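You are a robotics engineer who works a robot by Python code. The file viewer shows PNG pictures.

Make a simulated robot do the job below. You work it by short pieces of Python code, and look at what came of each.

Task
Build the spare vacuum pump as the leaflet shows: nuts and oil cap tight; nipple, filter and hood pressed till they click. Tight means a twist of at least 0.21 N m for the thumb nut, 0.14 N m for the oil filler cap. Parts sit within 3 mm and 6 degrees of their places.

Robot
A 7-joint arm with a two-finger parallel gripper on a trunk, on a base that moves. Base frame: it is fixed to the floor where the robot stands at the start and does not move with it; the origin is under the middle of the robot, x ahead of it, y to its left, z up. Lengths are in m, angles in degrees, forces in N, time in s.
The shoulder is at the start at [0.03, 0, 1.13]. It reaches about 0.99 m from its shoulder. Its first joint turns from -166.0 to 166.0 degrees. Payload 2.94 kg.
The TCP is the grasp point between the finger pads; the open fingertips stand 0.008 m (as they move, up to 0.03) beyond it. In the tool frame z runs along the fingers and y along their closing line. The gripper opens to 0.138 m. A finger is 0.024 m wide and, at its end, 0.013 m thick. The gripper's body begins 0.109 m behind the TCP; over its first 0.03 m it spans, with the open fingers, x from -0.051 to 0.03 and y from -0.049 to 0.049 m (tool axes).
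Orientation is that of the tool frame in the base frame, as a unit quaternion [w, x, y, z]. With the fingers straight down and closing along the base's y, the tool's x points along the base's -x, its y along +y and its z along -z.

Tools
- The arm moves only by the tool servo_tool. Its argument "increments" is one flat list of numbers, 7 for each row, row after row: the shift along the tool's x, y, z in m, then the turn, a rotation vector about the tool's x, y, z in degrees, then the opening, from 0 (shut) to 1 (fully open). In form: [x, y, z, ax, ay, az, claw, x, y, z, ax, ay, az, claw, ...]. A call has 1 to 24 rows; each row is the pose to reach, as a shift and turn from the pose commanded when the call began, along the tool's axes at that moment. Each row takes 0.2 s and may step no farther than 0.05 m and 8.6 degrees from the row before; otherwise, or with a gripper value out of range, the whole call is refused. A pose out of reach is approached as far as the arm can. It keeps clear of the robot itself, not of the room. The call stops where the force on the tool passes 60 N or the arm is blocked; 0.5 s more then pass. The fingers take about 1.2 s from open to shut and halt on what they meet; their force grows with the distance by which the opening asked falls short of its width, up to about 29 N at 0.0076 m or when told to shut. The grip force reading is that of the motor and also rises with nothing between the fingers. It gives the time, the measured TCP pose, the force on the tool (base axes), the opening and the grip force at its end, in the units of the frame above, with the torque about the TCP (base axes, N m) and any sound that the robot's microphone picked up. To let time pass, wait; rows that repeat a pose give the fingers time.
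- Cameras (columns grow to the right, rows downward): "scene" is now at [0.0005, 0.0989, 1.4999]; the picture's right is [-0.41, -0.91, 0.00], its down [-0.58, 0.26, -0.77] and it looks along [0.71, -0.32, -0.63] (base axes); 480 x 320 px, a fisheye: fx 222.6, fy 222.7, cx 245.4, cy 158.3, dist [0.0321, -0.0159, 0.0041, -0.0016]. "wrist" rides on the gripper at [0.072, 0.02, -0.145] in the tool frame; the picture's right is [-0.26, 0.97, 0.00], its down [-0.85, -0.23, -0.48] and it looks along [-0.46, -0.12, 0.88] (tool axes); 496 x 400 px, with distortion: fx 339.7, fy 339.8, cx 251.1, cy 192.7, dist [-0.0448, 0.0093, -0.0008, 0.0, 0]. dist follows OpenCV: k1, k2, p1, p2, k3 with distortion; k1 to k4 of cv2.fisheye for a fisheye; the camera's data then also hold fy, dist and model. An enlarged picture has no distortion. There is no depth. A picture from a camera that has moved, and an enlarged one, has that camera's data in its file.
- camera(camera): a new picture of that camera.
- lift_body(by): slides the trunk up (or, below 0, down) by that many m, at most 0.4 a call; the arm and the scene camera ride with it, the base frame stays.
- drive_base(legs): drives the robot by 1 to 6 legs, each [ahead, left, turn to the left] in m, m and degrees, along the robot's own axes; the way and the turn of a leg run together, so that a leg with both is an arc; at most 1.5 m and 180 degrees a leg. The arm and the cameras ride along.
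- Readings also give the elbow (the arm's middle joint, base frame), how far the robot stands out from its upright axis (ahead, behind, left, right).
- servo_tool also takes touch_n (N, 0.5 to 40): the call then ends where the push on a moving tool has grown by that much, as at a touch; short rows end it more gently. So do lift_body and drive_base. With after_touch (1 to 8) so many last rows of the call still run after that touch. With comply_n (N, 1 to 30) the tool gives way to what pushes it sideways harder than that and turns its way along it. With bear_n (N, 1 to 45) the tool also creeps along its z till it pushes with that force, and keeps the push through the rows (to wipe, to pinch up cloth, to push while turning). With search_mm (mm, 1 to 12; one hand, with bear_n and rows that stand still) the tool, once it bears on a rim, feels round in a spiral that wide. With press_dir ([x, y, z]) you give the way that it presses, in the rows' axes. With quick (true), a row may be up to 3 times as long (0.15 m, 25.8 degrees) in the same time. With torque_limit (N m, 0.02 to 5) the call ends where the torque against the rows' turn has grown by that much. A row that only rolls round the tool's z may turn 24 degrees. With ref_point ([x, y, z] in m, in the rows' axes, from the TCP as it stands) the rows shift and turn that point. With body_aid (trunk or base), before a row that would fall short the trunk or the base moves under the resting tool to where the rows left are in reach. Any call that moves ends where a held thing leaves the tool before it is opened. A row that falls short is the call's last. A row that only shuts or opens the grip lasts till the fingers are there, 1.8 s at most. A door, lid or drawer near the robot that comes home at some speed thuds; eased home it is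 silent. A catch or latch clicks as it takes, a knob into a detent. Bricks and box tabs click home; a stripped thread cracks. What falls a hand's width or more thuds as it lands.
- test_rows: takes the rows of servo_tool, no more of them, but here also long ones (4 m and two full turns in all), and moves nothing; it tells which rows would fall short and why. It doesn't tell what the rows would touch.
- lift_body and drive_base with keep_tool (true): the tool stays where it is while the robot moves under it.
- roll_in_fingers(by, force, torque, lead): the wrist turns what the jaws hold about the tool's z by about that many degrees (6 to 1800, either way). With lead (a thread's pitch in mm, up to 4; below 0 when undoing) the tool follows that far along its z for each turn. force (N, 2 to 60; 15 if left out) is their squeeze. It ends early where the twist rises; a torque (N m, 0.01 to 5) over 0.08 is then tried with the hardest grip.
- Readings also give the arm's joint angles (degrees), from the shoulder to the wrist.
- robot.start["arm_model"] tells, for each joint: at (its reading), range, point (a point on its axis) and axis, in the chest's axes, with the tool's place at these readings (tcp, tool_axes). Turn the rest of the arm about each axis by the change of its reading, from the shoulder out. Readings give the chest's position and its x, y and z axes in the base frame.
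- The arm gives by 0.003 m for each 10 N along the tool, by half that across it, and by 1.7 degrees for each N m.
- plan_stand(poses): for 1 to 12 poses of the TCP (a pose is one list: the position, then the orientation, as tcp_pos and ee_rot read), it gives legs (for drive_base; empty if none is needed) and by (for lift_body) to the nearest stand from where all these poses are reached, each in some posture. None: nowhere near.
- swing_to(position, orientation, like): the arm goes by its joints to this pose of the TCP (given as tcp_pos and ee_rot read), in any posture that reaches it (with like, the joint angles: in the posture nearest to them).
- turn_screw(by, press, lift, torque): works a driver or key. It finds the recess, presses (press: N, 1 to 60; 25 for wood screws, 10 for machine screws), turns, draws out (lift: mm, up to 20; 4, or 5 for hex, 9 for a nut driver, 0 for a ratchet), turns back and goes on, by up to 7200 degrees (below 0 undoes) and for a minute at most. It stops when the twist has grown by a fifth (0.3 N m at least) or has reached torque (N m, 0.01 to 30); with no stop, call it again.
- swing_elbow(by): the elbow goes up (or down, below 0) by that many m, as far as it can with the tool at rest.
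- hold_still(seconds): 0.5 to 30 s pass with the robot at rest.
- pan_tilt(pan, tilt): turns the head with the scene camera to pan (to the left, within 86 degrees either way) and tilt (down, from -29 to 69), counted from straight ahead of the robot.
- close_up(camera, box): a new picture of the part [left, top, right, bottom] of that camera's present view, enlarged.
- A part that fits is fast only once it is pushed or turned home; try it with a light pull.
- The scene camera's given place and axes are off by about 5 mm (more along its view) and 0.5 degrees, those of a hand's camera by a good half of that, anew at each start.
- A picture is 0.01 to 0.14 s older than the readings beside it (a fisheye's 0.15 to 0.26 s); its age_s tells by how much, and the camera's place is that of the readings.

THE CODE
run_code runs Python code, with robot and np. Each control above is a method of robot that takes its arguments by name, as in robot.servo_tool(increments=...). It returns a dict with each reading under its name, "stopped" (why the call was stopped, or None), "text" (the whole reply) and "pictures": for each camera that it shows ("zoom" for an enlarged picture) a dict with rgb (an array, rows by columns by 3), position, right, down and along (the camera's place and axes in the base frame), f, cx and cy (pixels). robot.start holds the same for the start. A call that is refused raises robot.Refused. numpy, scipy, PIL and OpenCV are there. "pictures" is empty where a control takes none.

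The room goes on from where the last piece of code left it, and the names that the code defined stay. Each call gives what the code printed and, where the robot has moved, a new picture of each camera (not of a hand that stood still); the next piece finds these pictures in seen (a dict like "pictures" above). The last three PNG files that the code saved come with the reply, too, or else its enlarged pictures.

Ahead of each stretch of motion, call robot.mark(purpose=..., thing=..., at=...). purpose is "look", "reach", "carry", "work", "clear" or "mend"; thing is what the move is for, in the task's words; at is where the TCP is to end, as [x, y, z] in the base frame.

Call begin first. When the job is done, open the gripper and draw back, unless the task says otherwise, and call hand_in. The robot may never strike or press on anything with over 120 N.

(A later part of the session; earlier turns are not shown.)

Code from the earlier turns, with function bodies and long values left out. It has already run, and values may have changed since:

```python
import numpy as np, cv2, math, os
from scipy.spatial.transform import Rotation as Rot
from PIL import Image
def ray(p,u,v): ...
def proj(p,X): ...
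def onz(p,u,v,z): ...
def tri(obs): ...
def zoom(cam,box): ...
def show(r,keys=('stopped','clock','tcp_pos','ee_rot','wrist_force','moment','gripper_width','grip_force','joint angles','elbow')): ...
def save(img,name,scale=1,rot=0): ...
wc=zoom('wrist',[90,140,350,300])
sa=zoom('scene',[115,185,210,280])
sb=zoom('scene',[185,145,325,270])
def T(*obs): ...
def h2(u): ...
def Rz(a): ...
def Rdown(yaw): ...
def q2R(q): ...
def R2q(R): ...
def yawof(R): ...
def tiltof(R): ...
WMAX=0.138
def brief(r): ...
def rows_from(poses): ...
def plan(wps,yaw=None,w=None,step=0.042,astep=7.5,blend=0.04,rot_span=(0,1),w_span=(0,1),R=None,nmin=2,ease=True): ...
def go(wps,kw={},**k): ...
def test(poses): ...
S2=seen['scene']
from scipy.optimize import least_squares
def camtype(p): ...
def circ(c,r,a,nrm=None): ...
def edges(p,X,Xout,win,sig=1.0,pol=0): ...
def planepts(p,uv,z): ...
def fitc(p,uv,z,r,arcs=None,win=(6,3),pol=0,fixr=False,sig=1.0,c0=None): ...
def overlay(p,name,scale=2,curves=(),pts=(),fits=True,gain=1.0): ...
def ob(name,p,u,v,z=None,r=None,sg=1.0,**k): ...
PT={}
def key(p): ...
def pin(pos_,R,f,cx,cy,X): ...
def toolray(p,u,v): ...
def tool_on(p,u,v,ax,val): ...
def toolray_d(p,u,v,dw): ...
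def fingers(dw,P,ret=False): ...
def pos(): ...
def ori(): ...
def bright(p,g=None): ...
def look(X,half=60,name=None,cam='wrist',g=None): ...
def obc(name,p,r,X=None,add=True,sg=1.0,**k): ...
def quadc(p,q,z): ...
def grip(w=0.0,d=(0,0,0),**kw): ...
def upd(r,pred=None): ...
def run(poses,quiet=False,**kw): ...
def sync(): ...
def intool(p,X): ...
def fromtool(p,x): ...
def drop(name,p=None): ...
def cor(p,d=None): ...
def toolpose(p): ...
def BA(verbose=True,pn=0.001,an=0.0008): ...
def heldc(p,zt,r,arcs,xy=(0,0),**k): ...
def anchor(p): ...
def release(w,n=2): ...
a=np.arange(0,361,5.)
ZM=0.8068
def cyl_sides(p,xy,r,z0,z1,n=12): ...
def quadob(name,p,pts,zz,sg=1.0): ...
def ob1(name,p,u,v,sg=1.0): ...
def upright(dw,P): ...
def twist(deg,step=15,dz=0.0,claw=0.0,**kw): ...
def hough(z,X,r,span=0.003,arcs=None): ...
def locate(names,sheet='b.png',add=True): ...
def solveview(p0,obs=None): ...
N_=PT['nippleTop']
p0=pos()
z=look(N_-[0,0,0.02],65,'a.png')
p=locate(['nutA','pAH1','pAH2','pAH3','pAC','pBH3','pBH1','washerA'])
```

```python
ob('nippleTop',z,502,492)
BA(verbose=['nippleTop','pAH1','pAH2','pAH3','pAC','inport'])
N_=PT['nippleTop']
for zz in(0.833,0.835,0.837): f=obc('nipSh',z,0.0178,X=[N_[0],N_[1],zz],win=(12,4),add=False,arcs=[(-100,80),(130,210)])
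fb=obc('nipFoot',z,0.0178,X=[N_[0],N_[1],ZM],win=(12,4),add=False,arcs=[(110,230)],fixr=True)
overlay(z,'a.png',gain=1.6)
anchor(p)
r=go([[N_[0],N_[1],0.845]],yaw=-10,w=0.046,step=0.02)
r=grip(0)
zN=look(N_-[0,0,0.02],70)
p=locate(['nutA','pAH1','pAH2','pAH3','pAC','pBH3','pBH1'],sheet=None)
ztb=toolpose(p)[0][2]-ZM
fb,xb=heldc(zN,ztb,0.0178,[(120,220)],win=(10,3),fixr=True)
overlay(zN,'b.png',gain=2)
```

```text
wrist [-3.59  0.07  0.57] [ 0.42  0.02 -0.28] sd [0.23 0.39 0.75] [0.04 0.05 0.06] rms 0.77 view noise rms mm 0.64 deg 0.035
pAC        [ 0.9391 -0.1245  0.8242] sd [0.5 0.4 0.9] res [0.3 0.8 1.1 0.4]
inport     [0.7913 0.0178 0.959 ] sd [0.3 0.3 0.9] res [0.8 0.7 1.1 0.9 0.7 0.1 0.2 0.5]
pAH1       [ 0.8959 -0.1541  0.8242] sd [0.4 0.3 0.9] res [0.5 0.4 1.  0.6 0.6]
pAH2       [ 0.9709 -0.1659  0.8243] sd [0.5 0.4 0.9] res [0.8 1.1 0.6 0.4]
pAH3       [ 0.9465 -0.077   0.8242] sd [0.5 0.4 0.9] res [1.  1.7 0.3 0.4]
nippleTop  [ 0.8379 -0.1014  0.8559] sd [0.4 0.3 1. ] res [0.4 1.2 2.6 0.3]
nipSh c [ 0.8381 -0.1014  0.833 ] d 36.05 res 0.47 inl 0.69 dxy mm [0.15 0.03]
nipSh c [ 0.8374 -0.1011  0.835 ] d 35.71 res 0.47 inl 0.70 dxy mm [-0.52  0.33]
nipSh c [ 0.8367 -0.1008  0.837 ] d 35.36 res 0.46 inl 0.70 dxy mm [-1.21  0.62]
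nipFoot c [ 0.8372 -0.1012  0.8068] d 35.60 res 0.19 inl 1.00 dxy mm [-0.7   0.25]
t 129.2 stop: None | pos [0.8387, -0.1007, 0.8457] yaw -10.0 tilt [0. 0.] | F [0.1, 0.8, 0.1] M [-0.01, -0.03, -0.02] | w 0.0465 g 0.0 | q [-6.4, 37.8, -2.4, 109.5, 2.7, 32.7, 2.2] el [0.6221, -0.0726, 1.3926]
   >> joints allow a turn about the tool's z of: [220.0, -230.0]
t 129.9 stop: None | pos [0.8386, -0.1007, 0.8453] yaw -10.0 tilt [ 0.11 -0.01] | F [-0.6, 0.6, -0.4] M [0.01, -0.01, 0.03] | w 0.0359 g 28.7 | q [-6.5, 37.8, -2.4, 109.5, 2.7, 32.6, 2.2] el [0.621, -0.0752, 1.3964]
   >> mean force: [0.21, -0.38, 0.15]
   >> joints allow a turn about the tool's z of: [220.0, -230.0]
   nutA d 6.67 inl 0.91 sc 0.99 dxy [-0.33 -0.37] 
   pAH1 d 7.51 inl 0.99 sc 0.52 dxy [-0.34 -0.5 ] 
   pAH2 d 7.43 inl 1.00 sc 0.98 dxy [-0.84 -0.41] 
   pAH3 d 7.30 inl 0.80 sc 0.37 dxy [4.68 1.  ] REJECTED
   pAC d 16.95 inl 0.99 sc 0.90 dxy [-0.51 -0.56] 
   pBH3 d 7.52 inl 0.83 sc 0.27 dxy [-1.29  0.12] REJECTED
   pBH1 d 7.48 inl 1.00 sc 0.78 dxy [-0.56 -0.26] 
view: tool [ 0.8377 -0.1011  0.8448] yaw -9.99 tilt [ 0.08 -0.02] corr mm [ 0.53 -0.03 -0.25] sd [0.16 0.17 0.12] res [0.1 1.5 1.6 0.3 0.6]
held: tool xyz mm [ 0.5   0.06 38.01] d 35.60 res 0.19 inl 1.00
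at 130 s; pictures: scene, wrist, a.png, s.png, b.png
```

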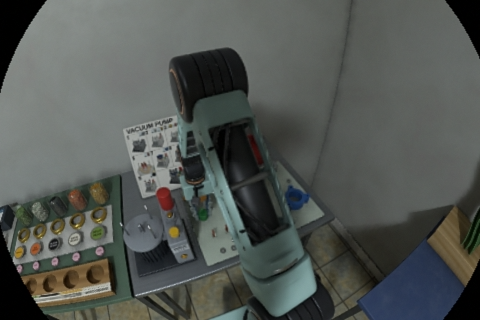

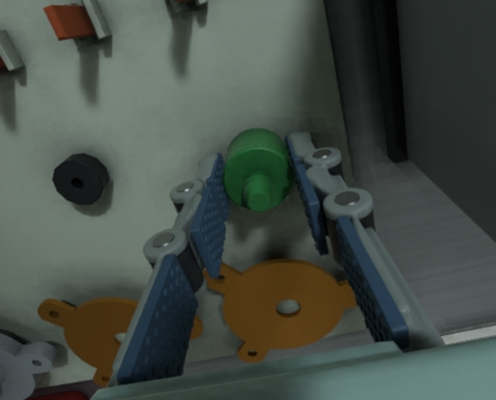

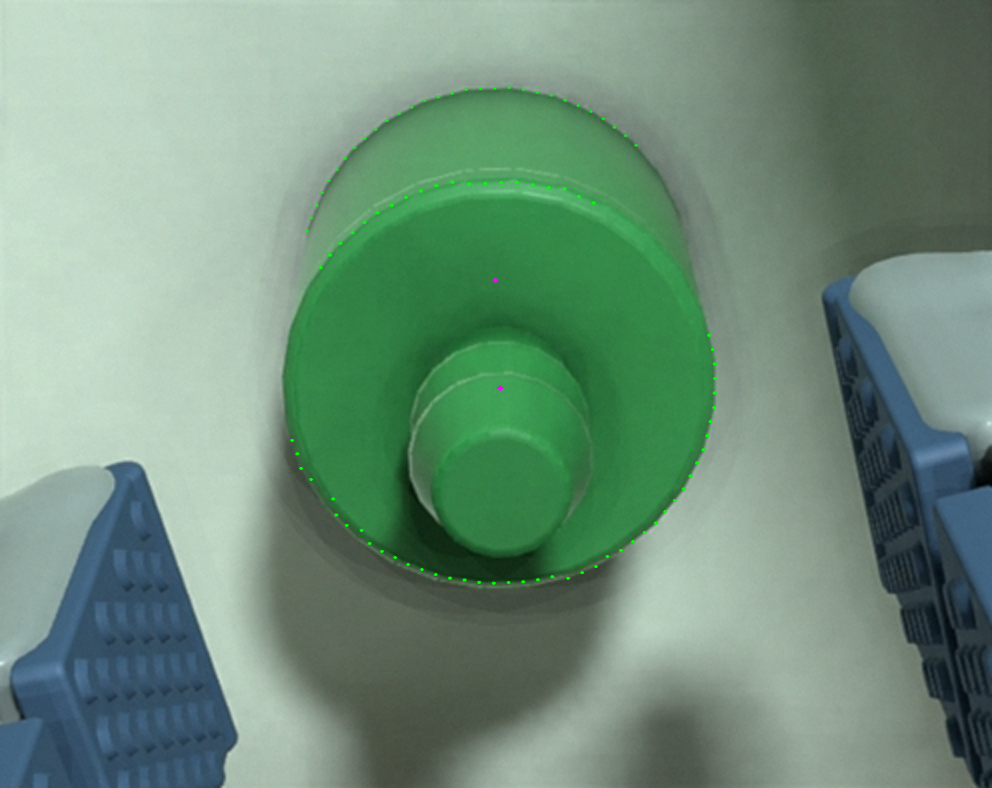

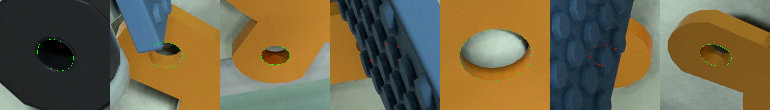

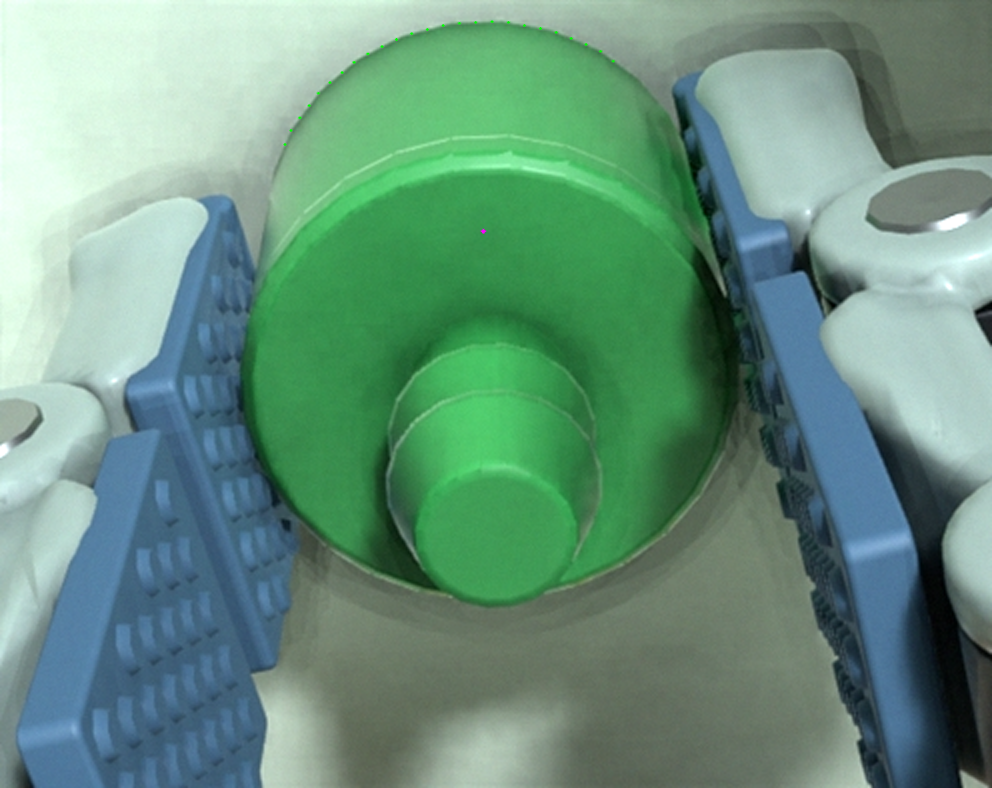

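```python
anchor(p); I=PT['inport']; p0=pos()
robot.mark(purpose='carry',thing='nipple',at=[I[0],I[1],1.015])
r=go([[p0[0],p0[1],0.89],[0.79,-0.095,1.035],[I[0],I[1],1.03],[I[0],I[1],1.015]],yaw=-10,blend=[0.03,0.04,0.015])
z=look(I+[0,0,0.015],75)
p=locate(['stud1top','stud2top','stud3top','nutA','washerA','washerB','coverH3','pBH1'],sheet=None)
fb,xb=heldc(z,ztb,0.018,[(120,220)],win=(10,3),fixr=True)
print(fb['c']-I); overlay(z,'a.png',gain=1.5,curves=[circ(I,0.01365,a)])
```

```text
t 132.3 stop: None | pos [0.7915, 0.0191, 1.0157] yaw -10.0 tilt [-0.09  0.24] | F [-0.7, -0.5, 0.6] M [0.01, 0.02, 0.0] | w 0.0359 g 28.5 | q [-18.2, 14.5, 2.1, 112.4, -0.4, 53.3, 20.4] el [0.4965, -0.0376, 1.4708]
   >> joints allow a turn about the tool's z of: [160.0, -250.0]
   stud1top d 3.98 inl 1.00 sc 1.00 dxy [-0.07  0.86] 
   stud2top d 3.94 inl 0.99 sc 0.55 dxy [0.19 0.9 ] 
   nutA d 6.61 inl 0.93 sc 1.00 dxy [0.52 0.51] 
   washerA d 6.91 inl 0.97 sc 0.86 dxy [0.28 0.75] 
   washerB d 7.11 inl 1.00 sc 0.85 dxy [0.32 0.62] 
   coverH3 d 7.45 inl 1.00 sc 1.00 dxy [0.71 0.21] 
   pBH1 d 7.39 inl 1.00 sc 0.69 dxy [0.6  0.27] 
view: tool [0.7916 0.018  1.0155] yaw -10.02 tilt [-0.12  0.12] corr mm [-0.59  0.49  0.48] sd [0.14 0.1  0.13] res [0.6 0.3 0.8 0.8 0.3 0.1 0.5]
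held: tool xyz mm [ 0.28  0.02 38.02] d 36.00 res 0.25 inl 0.92
[-0.0001  0.0004  0.0185]
at 132 s; pictures: scene, wrist, s.png, a.png
```

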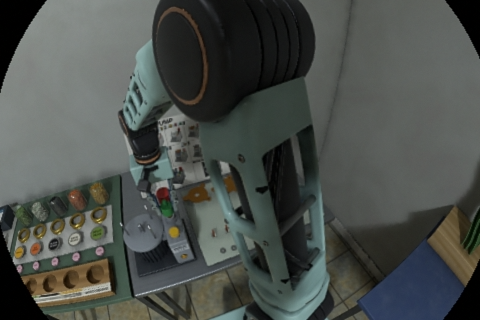

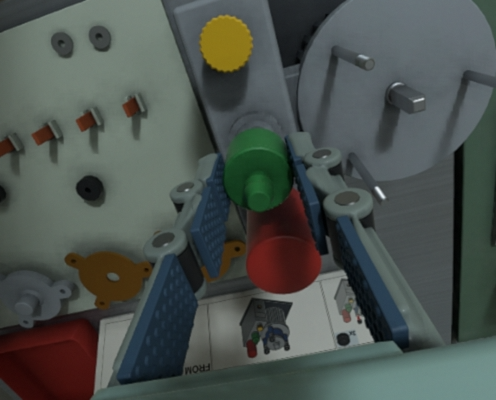

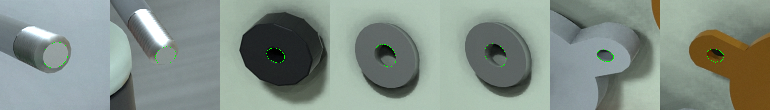

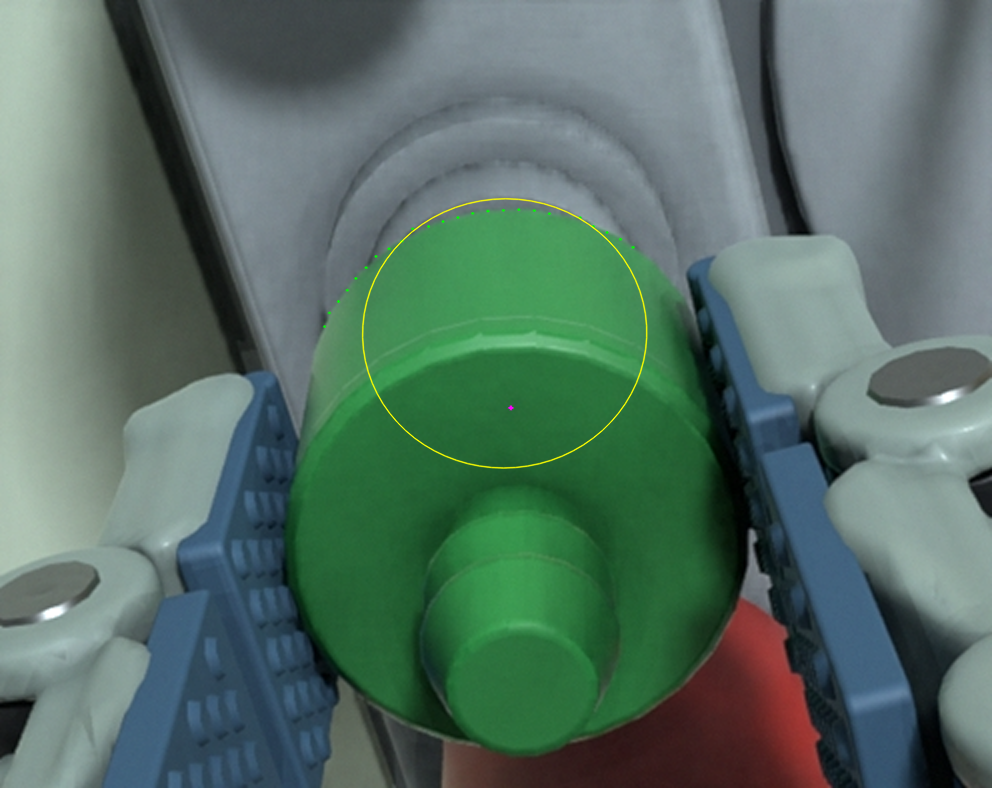

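```python
anchor(p); tg=pos()-(fb['c']-I)*[1,1,0]
r=go([[tg[0],tg[1],0.984]],step=0.004,ease=False,kw=dict(touch_n=4))
z=look(I+[0,0,0.005],75)
p=locate(['stud1top','stud2top','nutA','washerA','washerB','coverH3','pBH1'],sheet=None)
fb,xb=heldc(z,ztb,0.018,[(120,220)],win=(10,3),fixr=True)
print(fb['c']-I); overlay(z,'a.png',gain=1.5)
```

```text
t 134.1 stop: stopped in row 7: the force on the tool changed by as much as was asked; the commanded pose now lies on the row's line, as far along as the tool got | pos [0.792, 0.0161, 0.9963] yaw -10.0 tilt [0.02 0.23] | F [-0.6, 0.2, 0.9] M [-0.02, -0.01, 0.03] | w 0.0359 g 28.6 | q [-17.9, 16.0, 2.0, 113.8, -0.4, 50.3, 20.1] el [0.5032, -0.0339, 1.4657]
   >> joints allow a turn about the tool's z of: [210.0, -250.0]
   >> stopped in row 7: the force on the tool changed by as much as was asked; the commanded pose now lies on the row's line, as far along as the tool got
   stud1top d 4.00 inl 1.00 sc 1.00 dxy [0.57 1.24] 
   stud2top d 3.97 inl 1.00 sc 0.60 dxy [0.87 1.18] 
   nutA d 6.65 inl 0.89 sc 1.00 dxy [0.77 0.67] 
   washerA d 7.11 inl 1.00 sc 0.88 dxy [0.44 0.73] 
   washerB d 7.15 inl 0.99 sc 0.86 dxy [0.49 0.65] 
   coverH3 d 7.44 inl 1.00 sc 1.00 dxy [0.99 0.59] 
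   pBH1 d 7.48 inl 1.00 sc 0.70 dxy [1.   0.52] 
view: tool [0.7914 0.0154 0.9969] yaw -10.00 tilt [-0.02  0.16] corr mm [-1.09 -0.25  0.53] sd [0.12 0.08 0.11] res [0.6 0.6 0.3 0.3 0.4 0.5 0.4]
held: tool xyz mm [ 0.24  0.02 38.02] d 36.00 res 0.15 inl 1.00
[-0.0001 -0.0022 -0.0001]
at 134 s; pictures: scene, wrist, s.png, a.png
```

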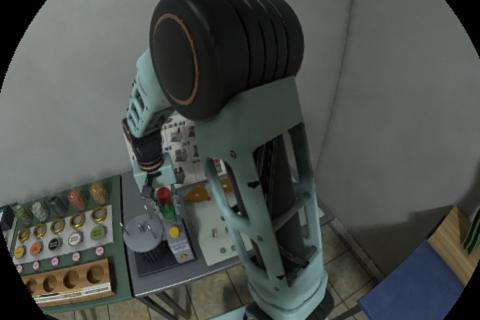

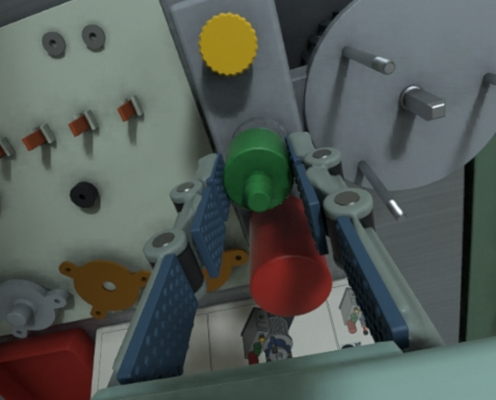

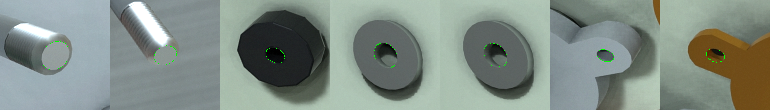

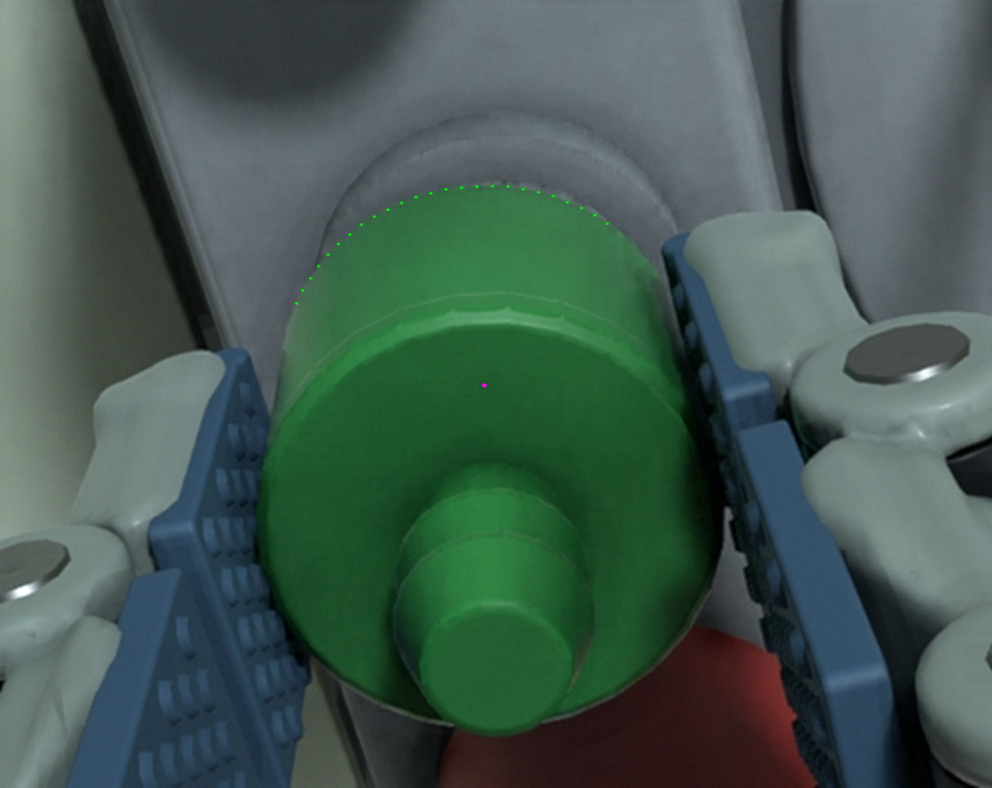

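```python
anchor(p); d=-(fb['c']-I)*[1,1,0]
poses=[(pos()+d*k,ori(),0) for k in (0.25,0.5,0.75,1,1,1,1)]
r=run(poses,bear_n=3)
z=look(I+[0,0,0.005],75)
p=locate(['stud1top','stud2top','nutA','washerA','washerB','coverH3','pBH1'],sheet=None)
fb,xb=heldc(z,ztb,0.018,[(120,220)],win=(10,3),fixr=True)
print(fb['c']-I); overlay(z,'a.png',gain=1.5)
```

```text
t 136.0 stop: None | pos [0.791, 0.0187, 0.9942] yaw -10.0 tilt [0.02 0.23] | F [-0.3, 0.1, -0.2] M [0.0, 0.03, 0.03] | w 0.0359 g 29.2 | q [-18.1, 16.5, 2.1, 113.8, -0.5, 49.8, 20.4] el [0.5091, -0.0374, 1.464]
   >> mean force: [0.21, 0.26, -0.23]
   >> joints allow a turn about the tool's z of: [210.0, -250.0]
   stud1top d 4.00 inl 1.00 sc 1.00 dxy [0.13 0.71] 
   stud2top d 3.97 inl 0.99 sc 0.63 dxy [0.47 0.54] 
   nutA d 6.66 inl 0.89 sc 1.00 dxy [-0.06 -0.38] 
   washerA d 7.11 inl 1.00 sc 0.87 dxy [-0.43  0.02] 
   washerB d 7.17 inl 1.00 sc 0.86 dxy [-0.45 -0.12] 
   coverH3 d 7.46 inl 1.00 sc 1.00 dxy [ 0.02 -0.88] 
   pBH1 d 7.46 inl 1.00 sc 0.69 dxy [ 0.1  -0.79] 
view: tool [0.792  0.0179 0.9937] yaw -9.99 tilt [-0.05  0.16] corr mm [-0.5  -0.09  0.87] sd [0.12 0.08 0.11] res [0.5 0.5 0.5 0.2 0.4 0.9 0.4]
held: tool xyz mm [ 0.28  0.06 38.02] d 36.00 res 0.21 inl 1.00
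[ 0.0004  0.0004 -0.0032]
at 136 s; pictures: scene, wrist, s.png, a.png
```

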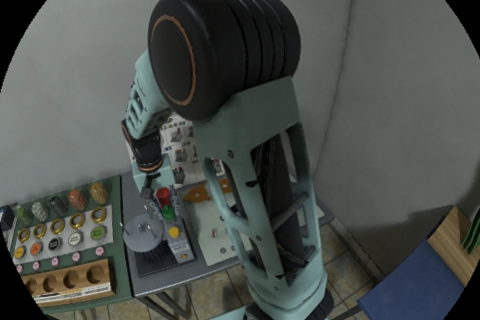

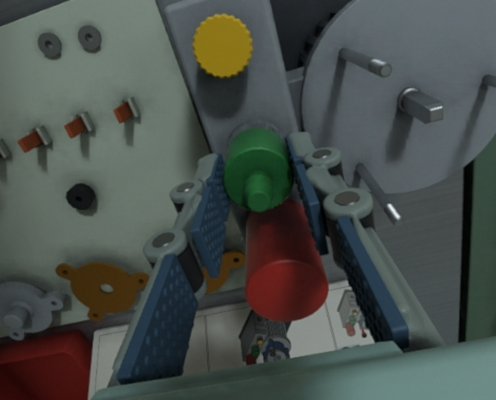

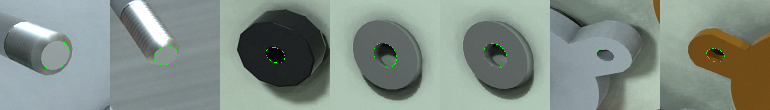

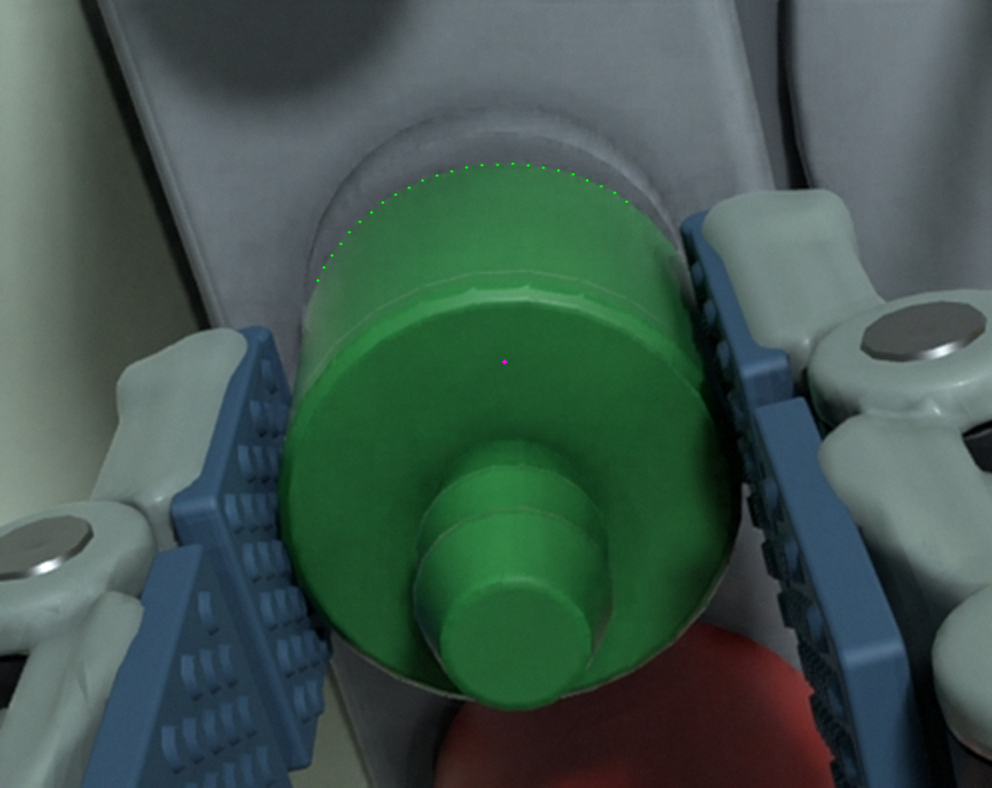

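```python
anchor(p)
robot.mark(purpose='work',thing='nipple',at=[I[0],I[1],0.981])
poses=[(pos()-[0,0,dz],ori(),0) for dz in [0.004,0.008]+list(np.arange(0.010,0.0285,0.002))]
r=run(poses,touch_n=20)
z=look(I+[0,0,0.0],75)
p=locate(['stud1top','stud2top','nutA','washerA','washerB','coverH3','pBH1'],sheet=None)
fb,xb=heldc(z,ztb,0.018,[(120,220)],win=(10,3),fixr=True)
print(fb['c']-I); overlay(z,'a.png',gain=1.5)
```

```text
t 138.1 stop: stopped in row 8: the force on the tool changed by as much as was asked; the commanded pose now lies on the row's line, as far along as the tool got | pos [0.7917, 0.0183, 0.9829] yaw -10.1 tilt [0.01 0.11] | F [-1.2, -2.5, -0.3] M [-0.05, 0.03, -0.02] | w 0.0359 g 29.1 | q [-18.2, 17.4, 2.1, 114.4, -0.6, 48.3, 20.6] el [0.5128, -0.0344, 1.4622]
   >> joints allow a turn about the tool's z of: [210.0, -250.0]
   >> heard: snap
   >> stopped in row 8: the force on the tool changed by as much as was asked; the commanded pose now lies on the row's line, as far along as the tool got
   stud1top d 3.99 inl 1.00 sc 1.00 dxy [-0.2   0.77] 
   stud2top d 3.97 inl 0.99 sc 0.65 dxy [-0.01  0.66] 
   nutA d 6.60 inl 0.90 sc 1.00 dxy [-0.45  0.59] 
   washerA d 7.14 inl 1.00 sc 0.86 dxy [-0.65  0.51] 
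   washerB d 7.14 inl 0.99 sc 0.83 dxy [-0.62  0.46] 
   coverH3 d 7.42 inl 1.00 sc 1.00 dxy [-0.64  1.04] 
   pBH1 d 7.39 inl 1.00 sc 0.74 dxy [-0.49  0.75] 
view: tool [0.7916 0.0176 0.9835] yaw -10.04 tilt [-0.06  0.1 ] corr mm [-0.34  0.06  0.63] sd [0.11 0.07 0.1 ] res [0.6 0.6 0.2 0.4 0.4 1.1 0. ]
held: tool xyz mm [-0.04 -0.08 38.02] d 36.00 res 0.12 inl 1.00
[ 0.0003 -0.0002 -0.0135]
at 138 s; pictures: scene, wrist, s.png, a.png
```

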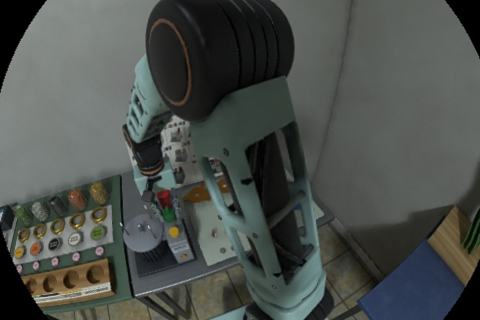

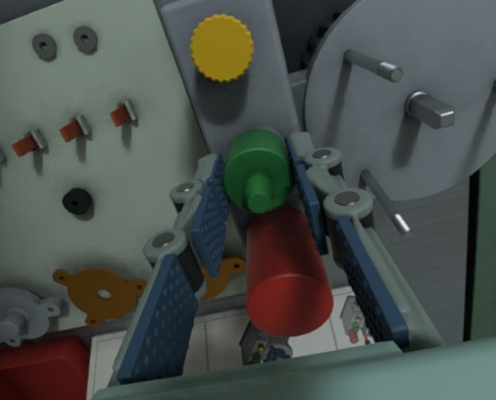

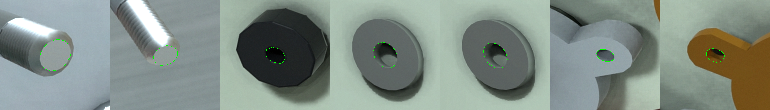

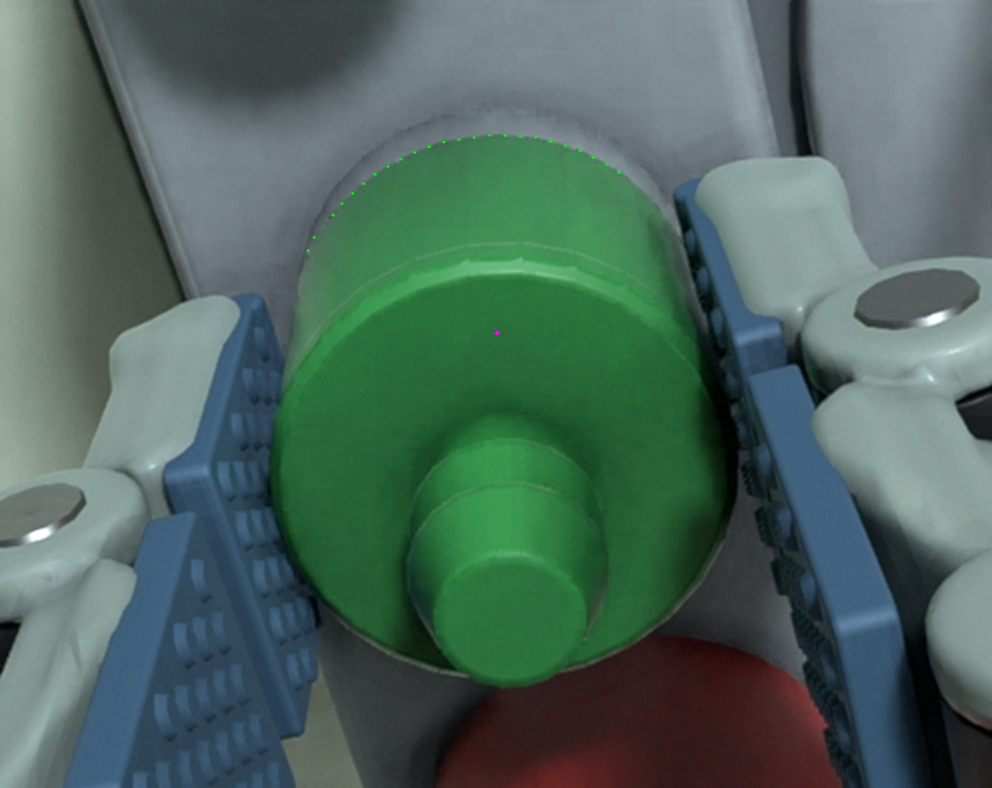

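```python
anchor(p)
r=run([(pos()+[0,0,dz],ori(),0) for dz in (0.002,0.002,0.002)])
la=zoom('scene',[118,105,238,205])
a1=dict(S2); 
BLs=onz(cor(sa),h2(400),h2(128),0.803); BRs=onz(cor(sb),h2(334),h2(218),0.803); print('leaflet bottom',BLs,BRs)
print('bottom right tri',tri([(cor(sb),h2(334),h2(218)),(cor(wc),h2(501),h2(543))]))
e=(BRs-BLs)/np.linalg.norm(BRs-BLs)
for nm,(u,v),B_ in(('TL',(123.5,128.5),BLs),('TR',(218.5,106.5),BRs)):
    o,d=ray(cor(S2),u,v); t=((B_-o)@e)/(d@e); print(nm,o+t*d)
def circum(P):
    P=np.array(P); s=least_squares(lambda x:np.linalg.norm(P[:,:2]-x[:2],axis=1)-x[2],[*P.mean(0)[:2],0.05],x_scale=1e-3); return s.x
for g in(['pAH1','pAH2','pAH3'],['pBH1','pBH2','pBH3'],['coverH1','coverH2','coverH3'],['ringH2','ringH3','ringH1'],['stud1top','stud2top','stud3top']):
    P=[PT[n] for n in g]; print(g,circum(P),'ang %.2f'%np.degrees(np.arctan2(*(P[2]-(P[0]+P[1])/2)[1::-1])),[round(np.linalg.norm(P[i]-P[i-1])*1e3,2) for i in range(3)])
print(PT['shaftTop'],PT['pAC'])
```

```text
t 138.8 stop: None | pos [0.7917, 0.0182, 0.9829] yaw -10.1 tilt [0.02 0.23] | F [0.7, -0.3, -8.4] M [-0.01, -0.03, -0.04] | w 0.0359 g 29.2 | q [-18.1, 17.2, 2.1, 114.5, -0.5, 48.3, 20.5] el [0.5127, -0.0367, 1.4635]
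   >> mean force: [0.25, -0.6, -6.93]
   >> joints allow a turn about the tool's z of: [210.0, -250.0]
leaflet bottom [1.0639 0.0828 0.803 ] [ 0.9936 -0.3295  0.803 ]
bottom right tri (array([ 0.9913, -0.3283,  0.8054]), [0.14, 0.14])
TL [1.2244 0.0554 1.0602]
TR [ 1.1458 -0.3555  1.061 ]
['pAH1', 'pAH2', 'pAH3'] [ 0.9386 -0.127   0.0506] ang 81.05 [np.float64(92.21), np.float64(75.89), np.float64(92.13)]
['pBH1', 'pBH2', 'pBH3'] [ 0.9198 -0.247   0.0506] ang 81.04 [np.float64(92.22), np.float64(75.91), np.float64(92.14)]
['coverH1', 'coverH2', 'coverH3'] [ 0.9009 -0.3649  0.0505] ang 81.07 [np.float64(92.07), np.float64(75.87), np.float64(92.13)]
['ringH2', 'ringH3', 'ringH1'] [ 0.7026 -0.4345  0.0506] ang 108.22 [np.float64(92.19), np.float64(76.01), np.float64(92.01)]
['stud1top', 'stud2top', 'stud3top'] [0.8077 0.1139 0.0506] ang 80.58 [np.float64(92.02), np.float64(75.96), np.float64(92.24)]
[0.8078 0.1167 0.9589] [ 0.9391 -0.1245  0.8242]
at 139 s; pictures: scene, wrist, 504_zoom.png
```

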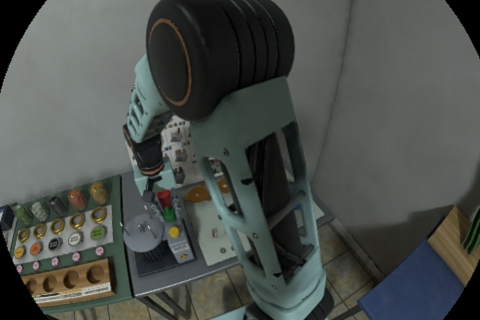

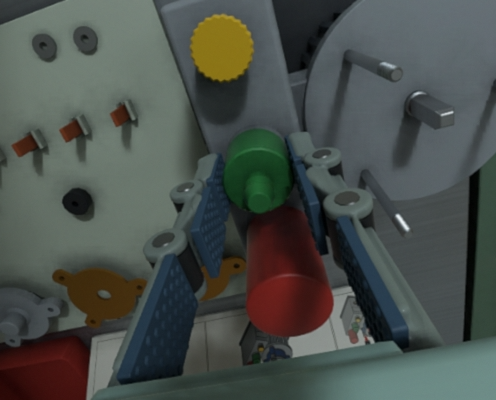

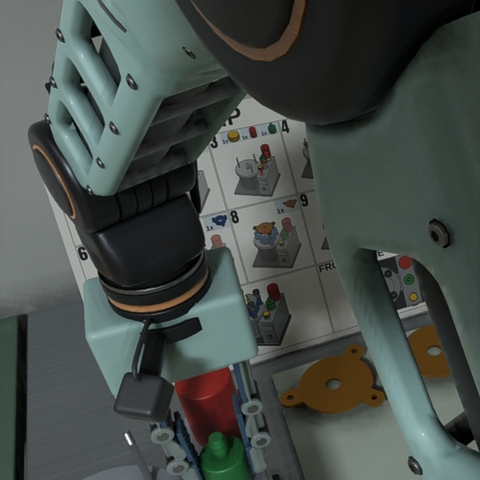

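```python
robot.mark(purpose='clear',thing='nipple',at=list(pos()+[0,0,0.06]))
r=grip(0.050)
PA=np.array([0.9386,-0.127,0.8242]); p0=pos()
robot.mark(purpose='reach',thing='first brown plate',at=[PA[0],PA[1],0.845])
pl=plan([[p0[0],p0[1],1.06],[0.925,-0.12,1.05],[PA[0],PA[1],0.885]],yaw=81,w=0.104,w_span=(0.25,0.8),rot_span=(0.13,0.9),blend=[0.02,0.05])
print(len(pl)); r=run(pl)
p=locate(['pAH1','pAH2','pAH3','pAC','pBH3','pBC','nutA'])
z=look(PA,130,'a.png')
```

```text
t 139.8 stop: None | pos [0.792, 0.0183, 0.9831] yaw -10.1 tilt [0.02 0.23] | F [0.3, -0.5, 0.8] M [0.03, 0.02, 0.01] | w 0.0497 g 0.0 | q [-18.1, 17.4, 2.1, 114.4, -0.5, 48.3, 20.5] el [0.5127, -0.0367, 1.4635]
   >> mean force: [-0.32, -0.34, -0.6]
   >> joints allow a turn about the tool's z of: [210.0, -250.0]
18
t 143.8 stop: None | pos [0.9387, -0.1257, 0.8844] yaw 80.9 tilt [-0.07  0.09] | F [-0.9, 0.2, 0.1] M [-0.04, 0.02, -0.03] | w 0.1039 g 0.0 | q [5.3, 46.0, 12.4, 85.1, -11.5, 50.3, -80.2] el [0.6461, -0.1237, 1.3557]
   >> joints allow a turn about the tool's z of: [300.0, -120.0]
   pAH1 d 7.60 inl 1.00 sc 1.00 dxy [-0.29  1.34] 
   pAH2 d 7.55 inl 0.98 sc 0.94 dxy [0.44 1.3 ] 
   pAH3 d 7.53 inl 1.00 sc 1.00 dxy [-0.04  1.81] 
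   pAC d 17.13 inl 0.99 sc 0.98 dxy [0.   1.58] 
   pBH3 d 7.62 inl 1.00 sc 1.00 dxy [0.04 0.9 ] 
view: tool [ 0.9382 -0.1259  0.8845] yaw 81.00 tilt [-0.11  0.14] corr mm [-0.53 -1.58  1.07] sd [0.18 0.18 0.16] res [1.  1.4 1.8 0.7 1. ]
at 144 s; pictures: scene, wrist, b.png, a.png
```

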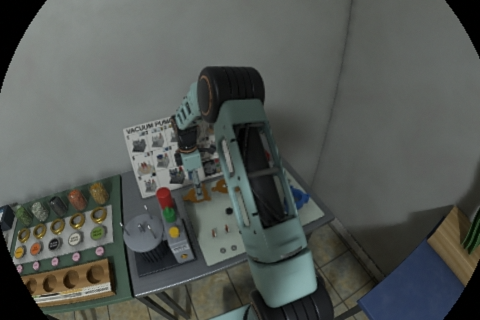

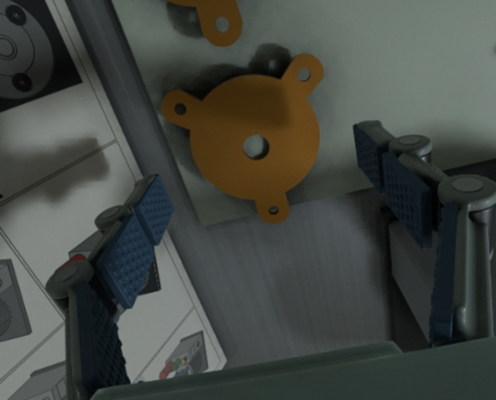

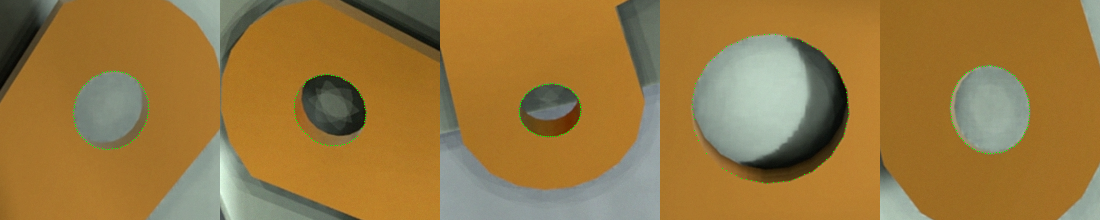

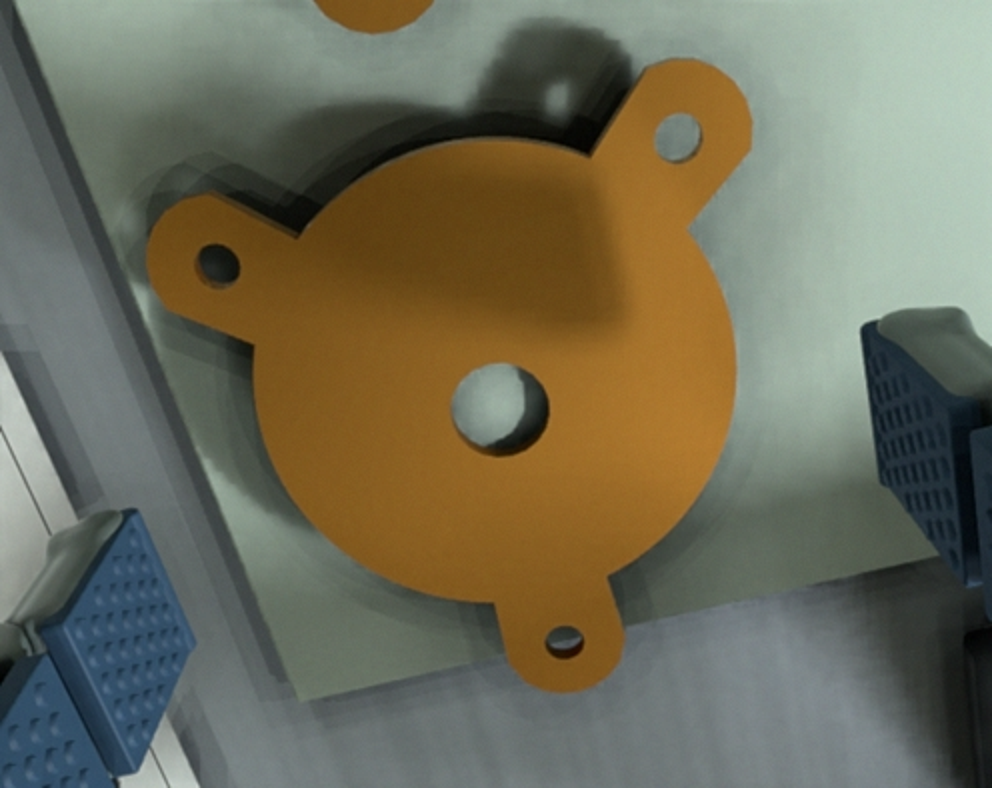

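```python
BA(verbose=['pAH1','pAH2','pAH3','pAC','matFL','stud1top','stud1bot'])
f=obc('pArim',z,0.041,X=[0.9386,-0.127,PT['pAC'][2]],win=(12,3),add=False,arcs=[(-30,50),(115,195)])
print(circum([PT[n] for n in('pAH1','pAH2','pAH3')]))
zc_=look(PT['pAC'],42)
overlay(zc_,'a.png',gain=1.8,curves=[circ(PT['pAC']-[0,0,h],0.0085,np.arange(0,180,5.)) for h in(0.003,0.004,0.005)])
for nm,u,v,x,y in [('L near',137,509,.012,-1),('L far',196,644,-.012,-1),('R near',861,326,.012,1),('R far',880,484,-.012,1)]:
    print(nm,tool_on(z,h2(u),h2(v),0,x),tool_on(z,h2(u),h2(v),1,y*0.052))
print('mat corner',onz(cor(z),h2(301),h2(699),ZM),PT['matBL'])
```

```text
wrist [-3.61 -0.    0.51] [ 0.4   0.03 -0.27] sd [0.23 0.39 0.75] [0.04 0.05 0.06] rms 0.74 view noise rms mm 0.63 deg 0.037
matFL      [ 0.6564 -0.021   0.8051] sd [0.4 0.4 1.5] res [1.9 1.5 0.2]
pAC        [ 0.9391 -0.1243  0.8244] sd [0.4 0.3 0.9] res [0.3 0.8 1.1 0.5 0.3 0.1]
stud1top   [0.7646 0.0875 0.9937] sd [0.3 0.3 0.9] res [0.6 1.6 0.5 0.3 1.4 0.4 0.2 0.6 0.3 0.3 0.2]
stud1bot   [0.7647 0.0877 0.924 ] sd [0.4 0.4 1. ] res [1.3 0.6]
pAH1       [ 0.8959 -0.154   0.8245] sd [0.4 0.3 0.9] res [0.6 0.5 1.1 0.7 0.4 0.9 0.3]
pAH2       [ 0.971  -0.1657  0.8243] sd [0.4 0.4 0.9] res [0.7 1.1 1.  0.3 1.1 1.1]
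pAH3       [ 0.9464 -0.0769  0.8244] sd [0.4 0.3 0.9] res [1.1 1.7 0.5 0.4 0.5]
pArim c [ 0.9385 -0.1279  0.8244] d 81.90 res 0.04 inl 1.00 dxy mm [-0.06 -0.91]
[ 0.9386 -0.1269  0.0506]
L near [ 0.012  -0.0518  0.0209] [ 0.0118 -0.052   0.0215]
L far [-0.012  -0.0522  0.022 ] [-0.0118 -0.052   0.0216]
R near [0.012  0.0522 0.0212] [0.0124 0.052  0.0203]
R far [-0.012   0.0521  0.0216] [-0.0118  0.052   0.0212]
mat corner [ 1.0052 -0.0766  0.8068] [ 1.0064 -0.0756  0.8051]
at 144 s; pictures: a.png
```

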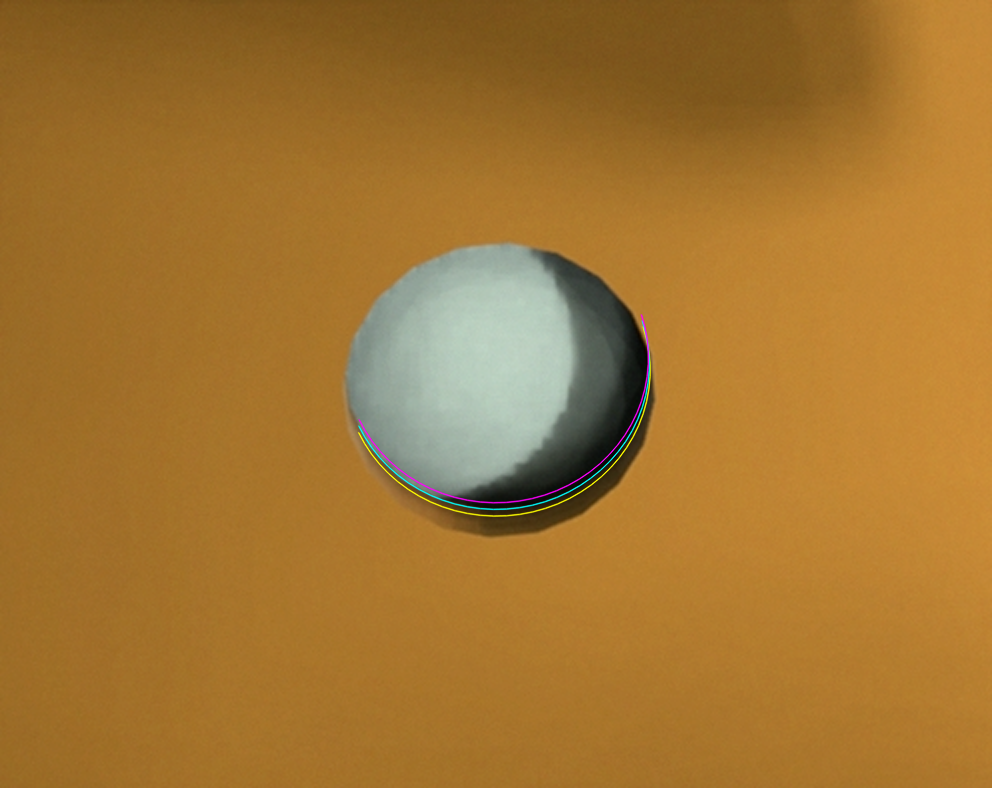

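```python
anchor(p); PA=f['c']
r=go([[PA[0],PA[1],0.843]],yaw=81,w=0.094,step=0.02)
p=locate(['pAH1','pAH2','pAH3','pAC','pBH3'],sheet=None)
print(intool(p,PA)*1e3)
```

```text
t 144.9 stop: None | pos [0.9402, -0.1275, 0.8442] yaw 81.2 tilt [-0.32  0.02] | F [-0.3, -0.2, 0.5] M [0.01, -0.01, -0.02] | w 0.0938 g 0.1 | q [5.1, 50.2, 11.8, 84.9, -12.5, 46.4, -80.1] el [0.6614, -0.1269, 1.3321]
   >> joints allow a turn about the tool's z of: [300.0, -120.0]
   pAH1 d 7.51 inl 1.00 sc 1.00 dxy [ 0.47 -0.12] 
   pAH2 d 7.50 inl 0.99 sc 0.93 dxy [ 0.29 -0.07] 
   pAH3 d 7.47 inl 1.00 sc 1.00 dxy [ 0.34 -0.55] 
   pAC d 16.96 inl 0.99 sc 0.96 dxy [ 0.34 -0.25] 
   pBH3 d 7.54 inl 1.00 sc 1.00 dxy [ 0.35 -0.03] 
view: tool [ 0.939  -0.1283  0.8443] yaw 81.36 tilt [-0.17  0.04] corr mm [ 0.34  0.03 -0.57] sd [0.14 0.15 0.1 ] res [0.5 1.2 1.4 0.3 0.6]
[-0.3226  0.5004 19.8409]
at 145 s; pictures: scene, wrist, s.png
```

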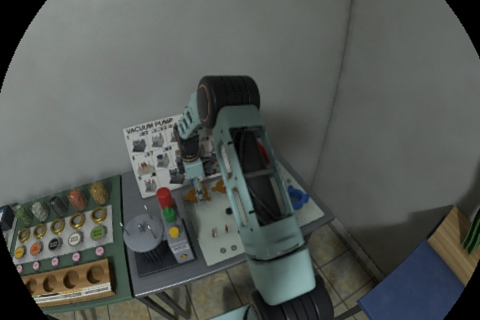

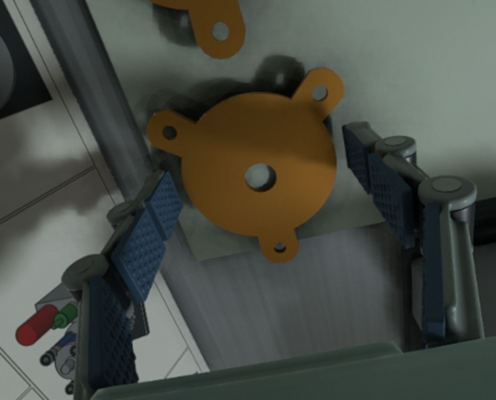

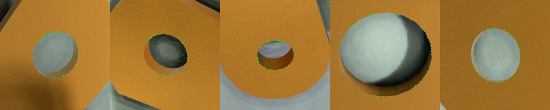

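```python
anchor(p)
# part model: holes in the part's own frame (origin: middle of the hole circle; y toward the odd hole)
def frame3(P):
    P=np.array(P); c=circum(P); y=P[2]-(P[0]+P[1])/2; ang=math.degrees(math.atan2(y[1],y[0]))-90
    return np.array([c[0],c[1],P[:,2].mean()]),ang
cA,angA=frame3([PT[n] for n in('pAH1','pAH2','pAH3')])
HOLES=np.array([[-0.03797,-0.03340,0],[0.03797,-0.03340,0],[0,0.05057,0]])
print([Rz(-angA)@(PT[n]-cA) for n in('pAH1','pAH2','pAH3','pAC')])
MPLATE=[(HOLES[0],0.00375),(HOLES[1],0.00375),(HOLES[2],0.00375),(np.array([0,0.0026,0]),0.0085)]
def heldpose(model,c,R,sheet='b.png',span=0.003,prior=(0.002,0.03)):
    """pose of a flat part from its holes; c,R: guess in the base frame (R: part axes)"""
    obs=[];tiles=[];p0=sync()
    for m,r in model:
        X=c+R@m; u,v=proj(cor(p0),X)[0]
        if not(8<u<488 and 8<v<392): continue
        z=look(X,max(42,int(r*340/np.linalg.norm(X-p0['position'])*1.3+12)))
        c1,sc=hough(z,X,r,span)
        try: f=fitc(z,None,X[2],r,c0=c1,win=(2.5,2))
        except Exception: continue
        good=abs(f['r']/r-1)<0.06 and f['inl']>0.7 and sc>0.45
        print('   hole d %.2f inl %.2f sc %.2f'%(f['r']*2e3,f['inl'],sc),'' if good else 'REJECTED')
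        im=bright(z).copy()
        for e in f['E']: cv2.circle(im,(int(round(e[0])),int(round(e[1]))),0,(0,255,0) if good else (255,0,0),-1)
        cu,cv=np.round(f['uv']).astype(int); im=np.pad(im,((110,110),(110,110),(0,0))); tiles.append(im[np.clip(cv,0,390):,np.clip(cu,0,490):][:220,:220])
        if good: obs.append((z,m,f['uv']))
    if sheet: Image.fromarray(np.hstack(tiles)).save(sheet)
    def F(x):
        R2=Rot.from_rotvec(x[3:]).as_matrix()@R
        return np.concatenate([(proj(cor(z),c+x[:3]+R2@m)[0]-uv)/0.5 for z,m,uv in obs]+[x[:3]/prior[0],x[3:]/prior[1]])
    s=least_squares(F,np.zeros(6),x_scale=1e-3); sd=np.sqrt(np.diag(np.linalg.inv(s.jac.T@s.jac)))
    c2=c+s.x[:3]; R2=Rot.from_rotvec(s.x[3:]).as_matrix()@R; t,Rt=toolpose(p0)
    print('part at',c2,'yaw %.2f'%math.degrees(math.atan2(R2[1,0],R2[0,0])),'lean',np.round(np.degrees(R2[:2,2]),2),'in tool mm',np.round(Rt.T@(c2-t)*1e3,2),'sd',np.round(sd[:3]*1e3,2),np.round(np.degrees(sd[3:]),2),'res',np.round(s.fun[:2*len(obs)],1))
    return dict(c=c2,R=R2,ct=Rt.T@(c2-t),Rt=Rt.T@R2)
tg=pos()-[0,0,0.0012]
r=run([(tg,ori(),0.089/WMAX),(tg,ori(),0.085/WMAX),(tg,ori(),0.08/WMAX),(tg,ori(),0)])
p=locate(['pBH3','pBC','nutA'],sheet=None)
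hp=heldpose(MPLATE,cA,Rz(angA))
z=look(PA,130,'a.png')
```

```text
[array([-0.038 , -0.0334,  0.0001]), array([ 0.038 , -0.0334, -0.0001]), array([-0.    ,  0.0506, -0.    ]), array([0.    , 0.0026, 0.    ])]
t 146.3 stop: None | pos [0.9392, -0.1269, 0.8426] yaw 81.2 tilt [-0.32  0.02] | F [-0.1, 0.2, 0.7] M [0.01, 0.0, 0.03] | w 0.0787 g 28.4 | q [5.0, 50.3, 11.8, 84.8, -12.5, 46.4, -80.1] el [0.6644, -0.1271, 1.3338]
   >> mean force: [-0.19, 0.19, 0.01]
   >> joints allow a turn about the tool's z of: [300.0, -120.0]
   pBH3 d 7.61 inl 1.00 sc 1.00 dxy [ 1.26 -0.19] 
view: tool [ 0.939  -0.1284  0.8438] yaw 81.38 tilt [-0.19  0.03] corr mm [ 1.2  -0.34 -0.06] sd [0.16 0.45 0.9 ] res [0.1]
   hole d 7.58 inl 1.00 sc 1.00 
   hole d 7.56 inl 0.98 sc 0.94 
   hole d 7.54 inl 1.00 sc 0.98 
   hole d 17.11 inl 0.98 sc 0.95 
part at [ 0.939  -0.1269  0.8254] yaw -8.93 lean [-0.07  0.26] in tool mm [-1.43  0.1  18.46] sd [0.03 0.05 0.11] [0.09 0.33 0.06] res [-0.2  0.  -0.1 -0.2 -0.1 -0.1  0.3  0.2]
at 146 s; pictures: scene, wrist, s.png, b.png, a.png
```

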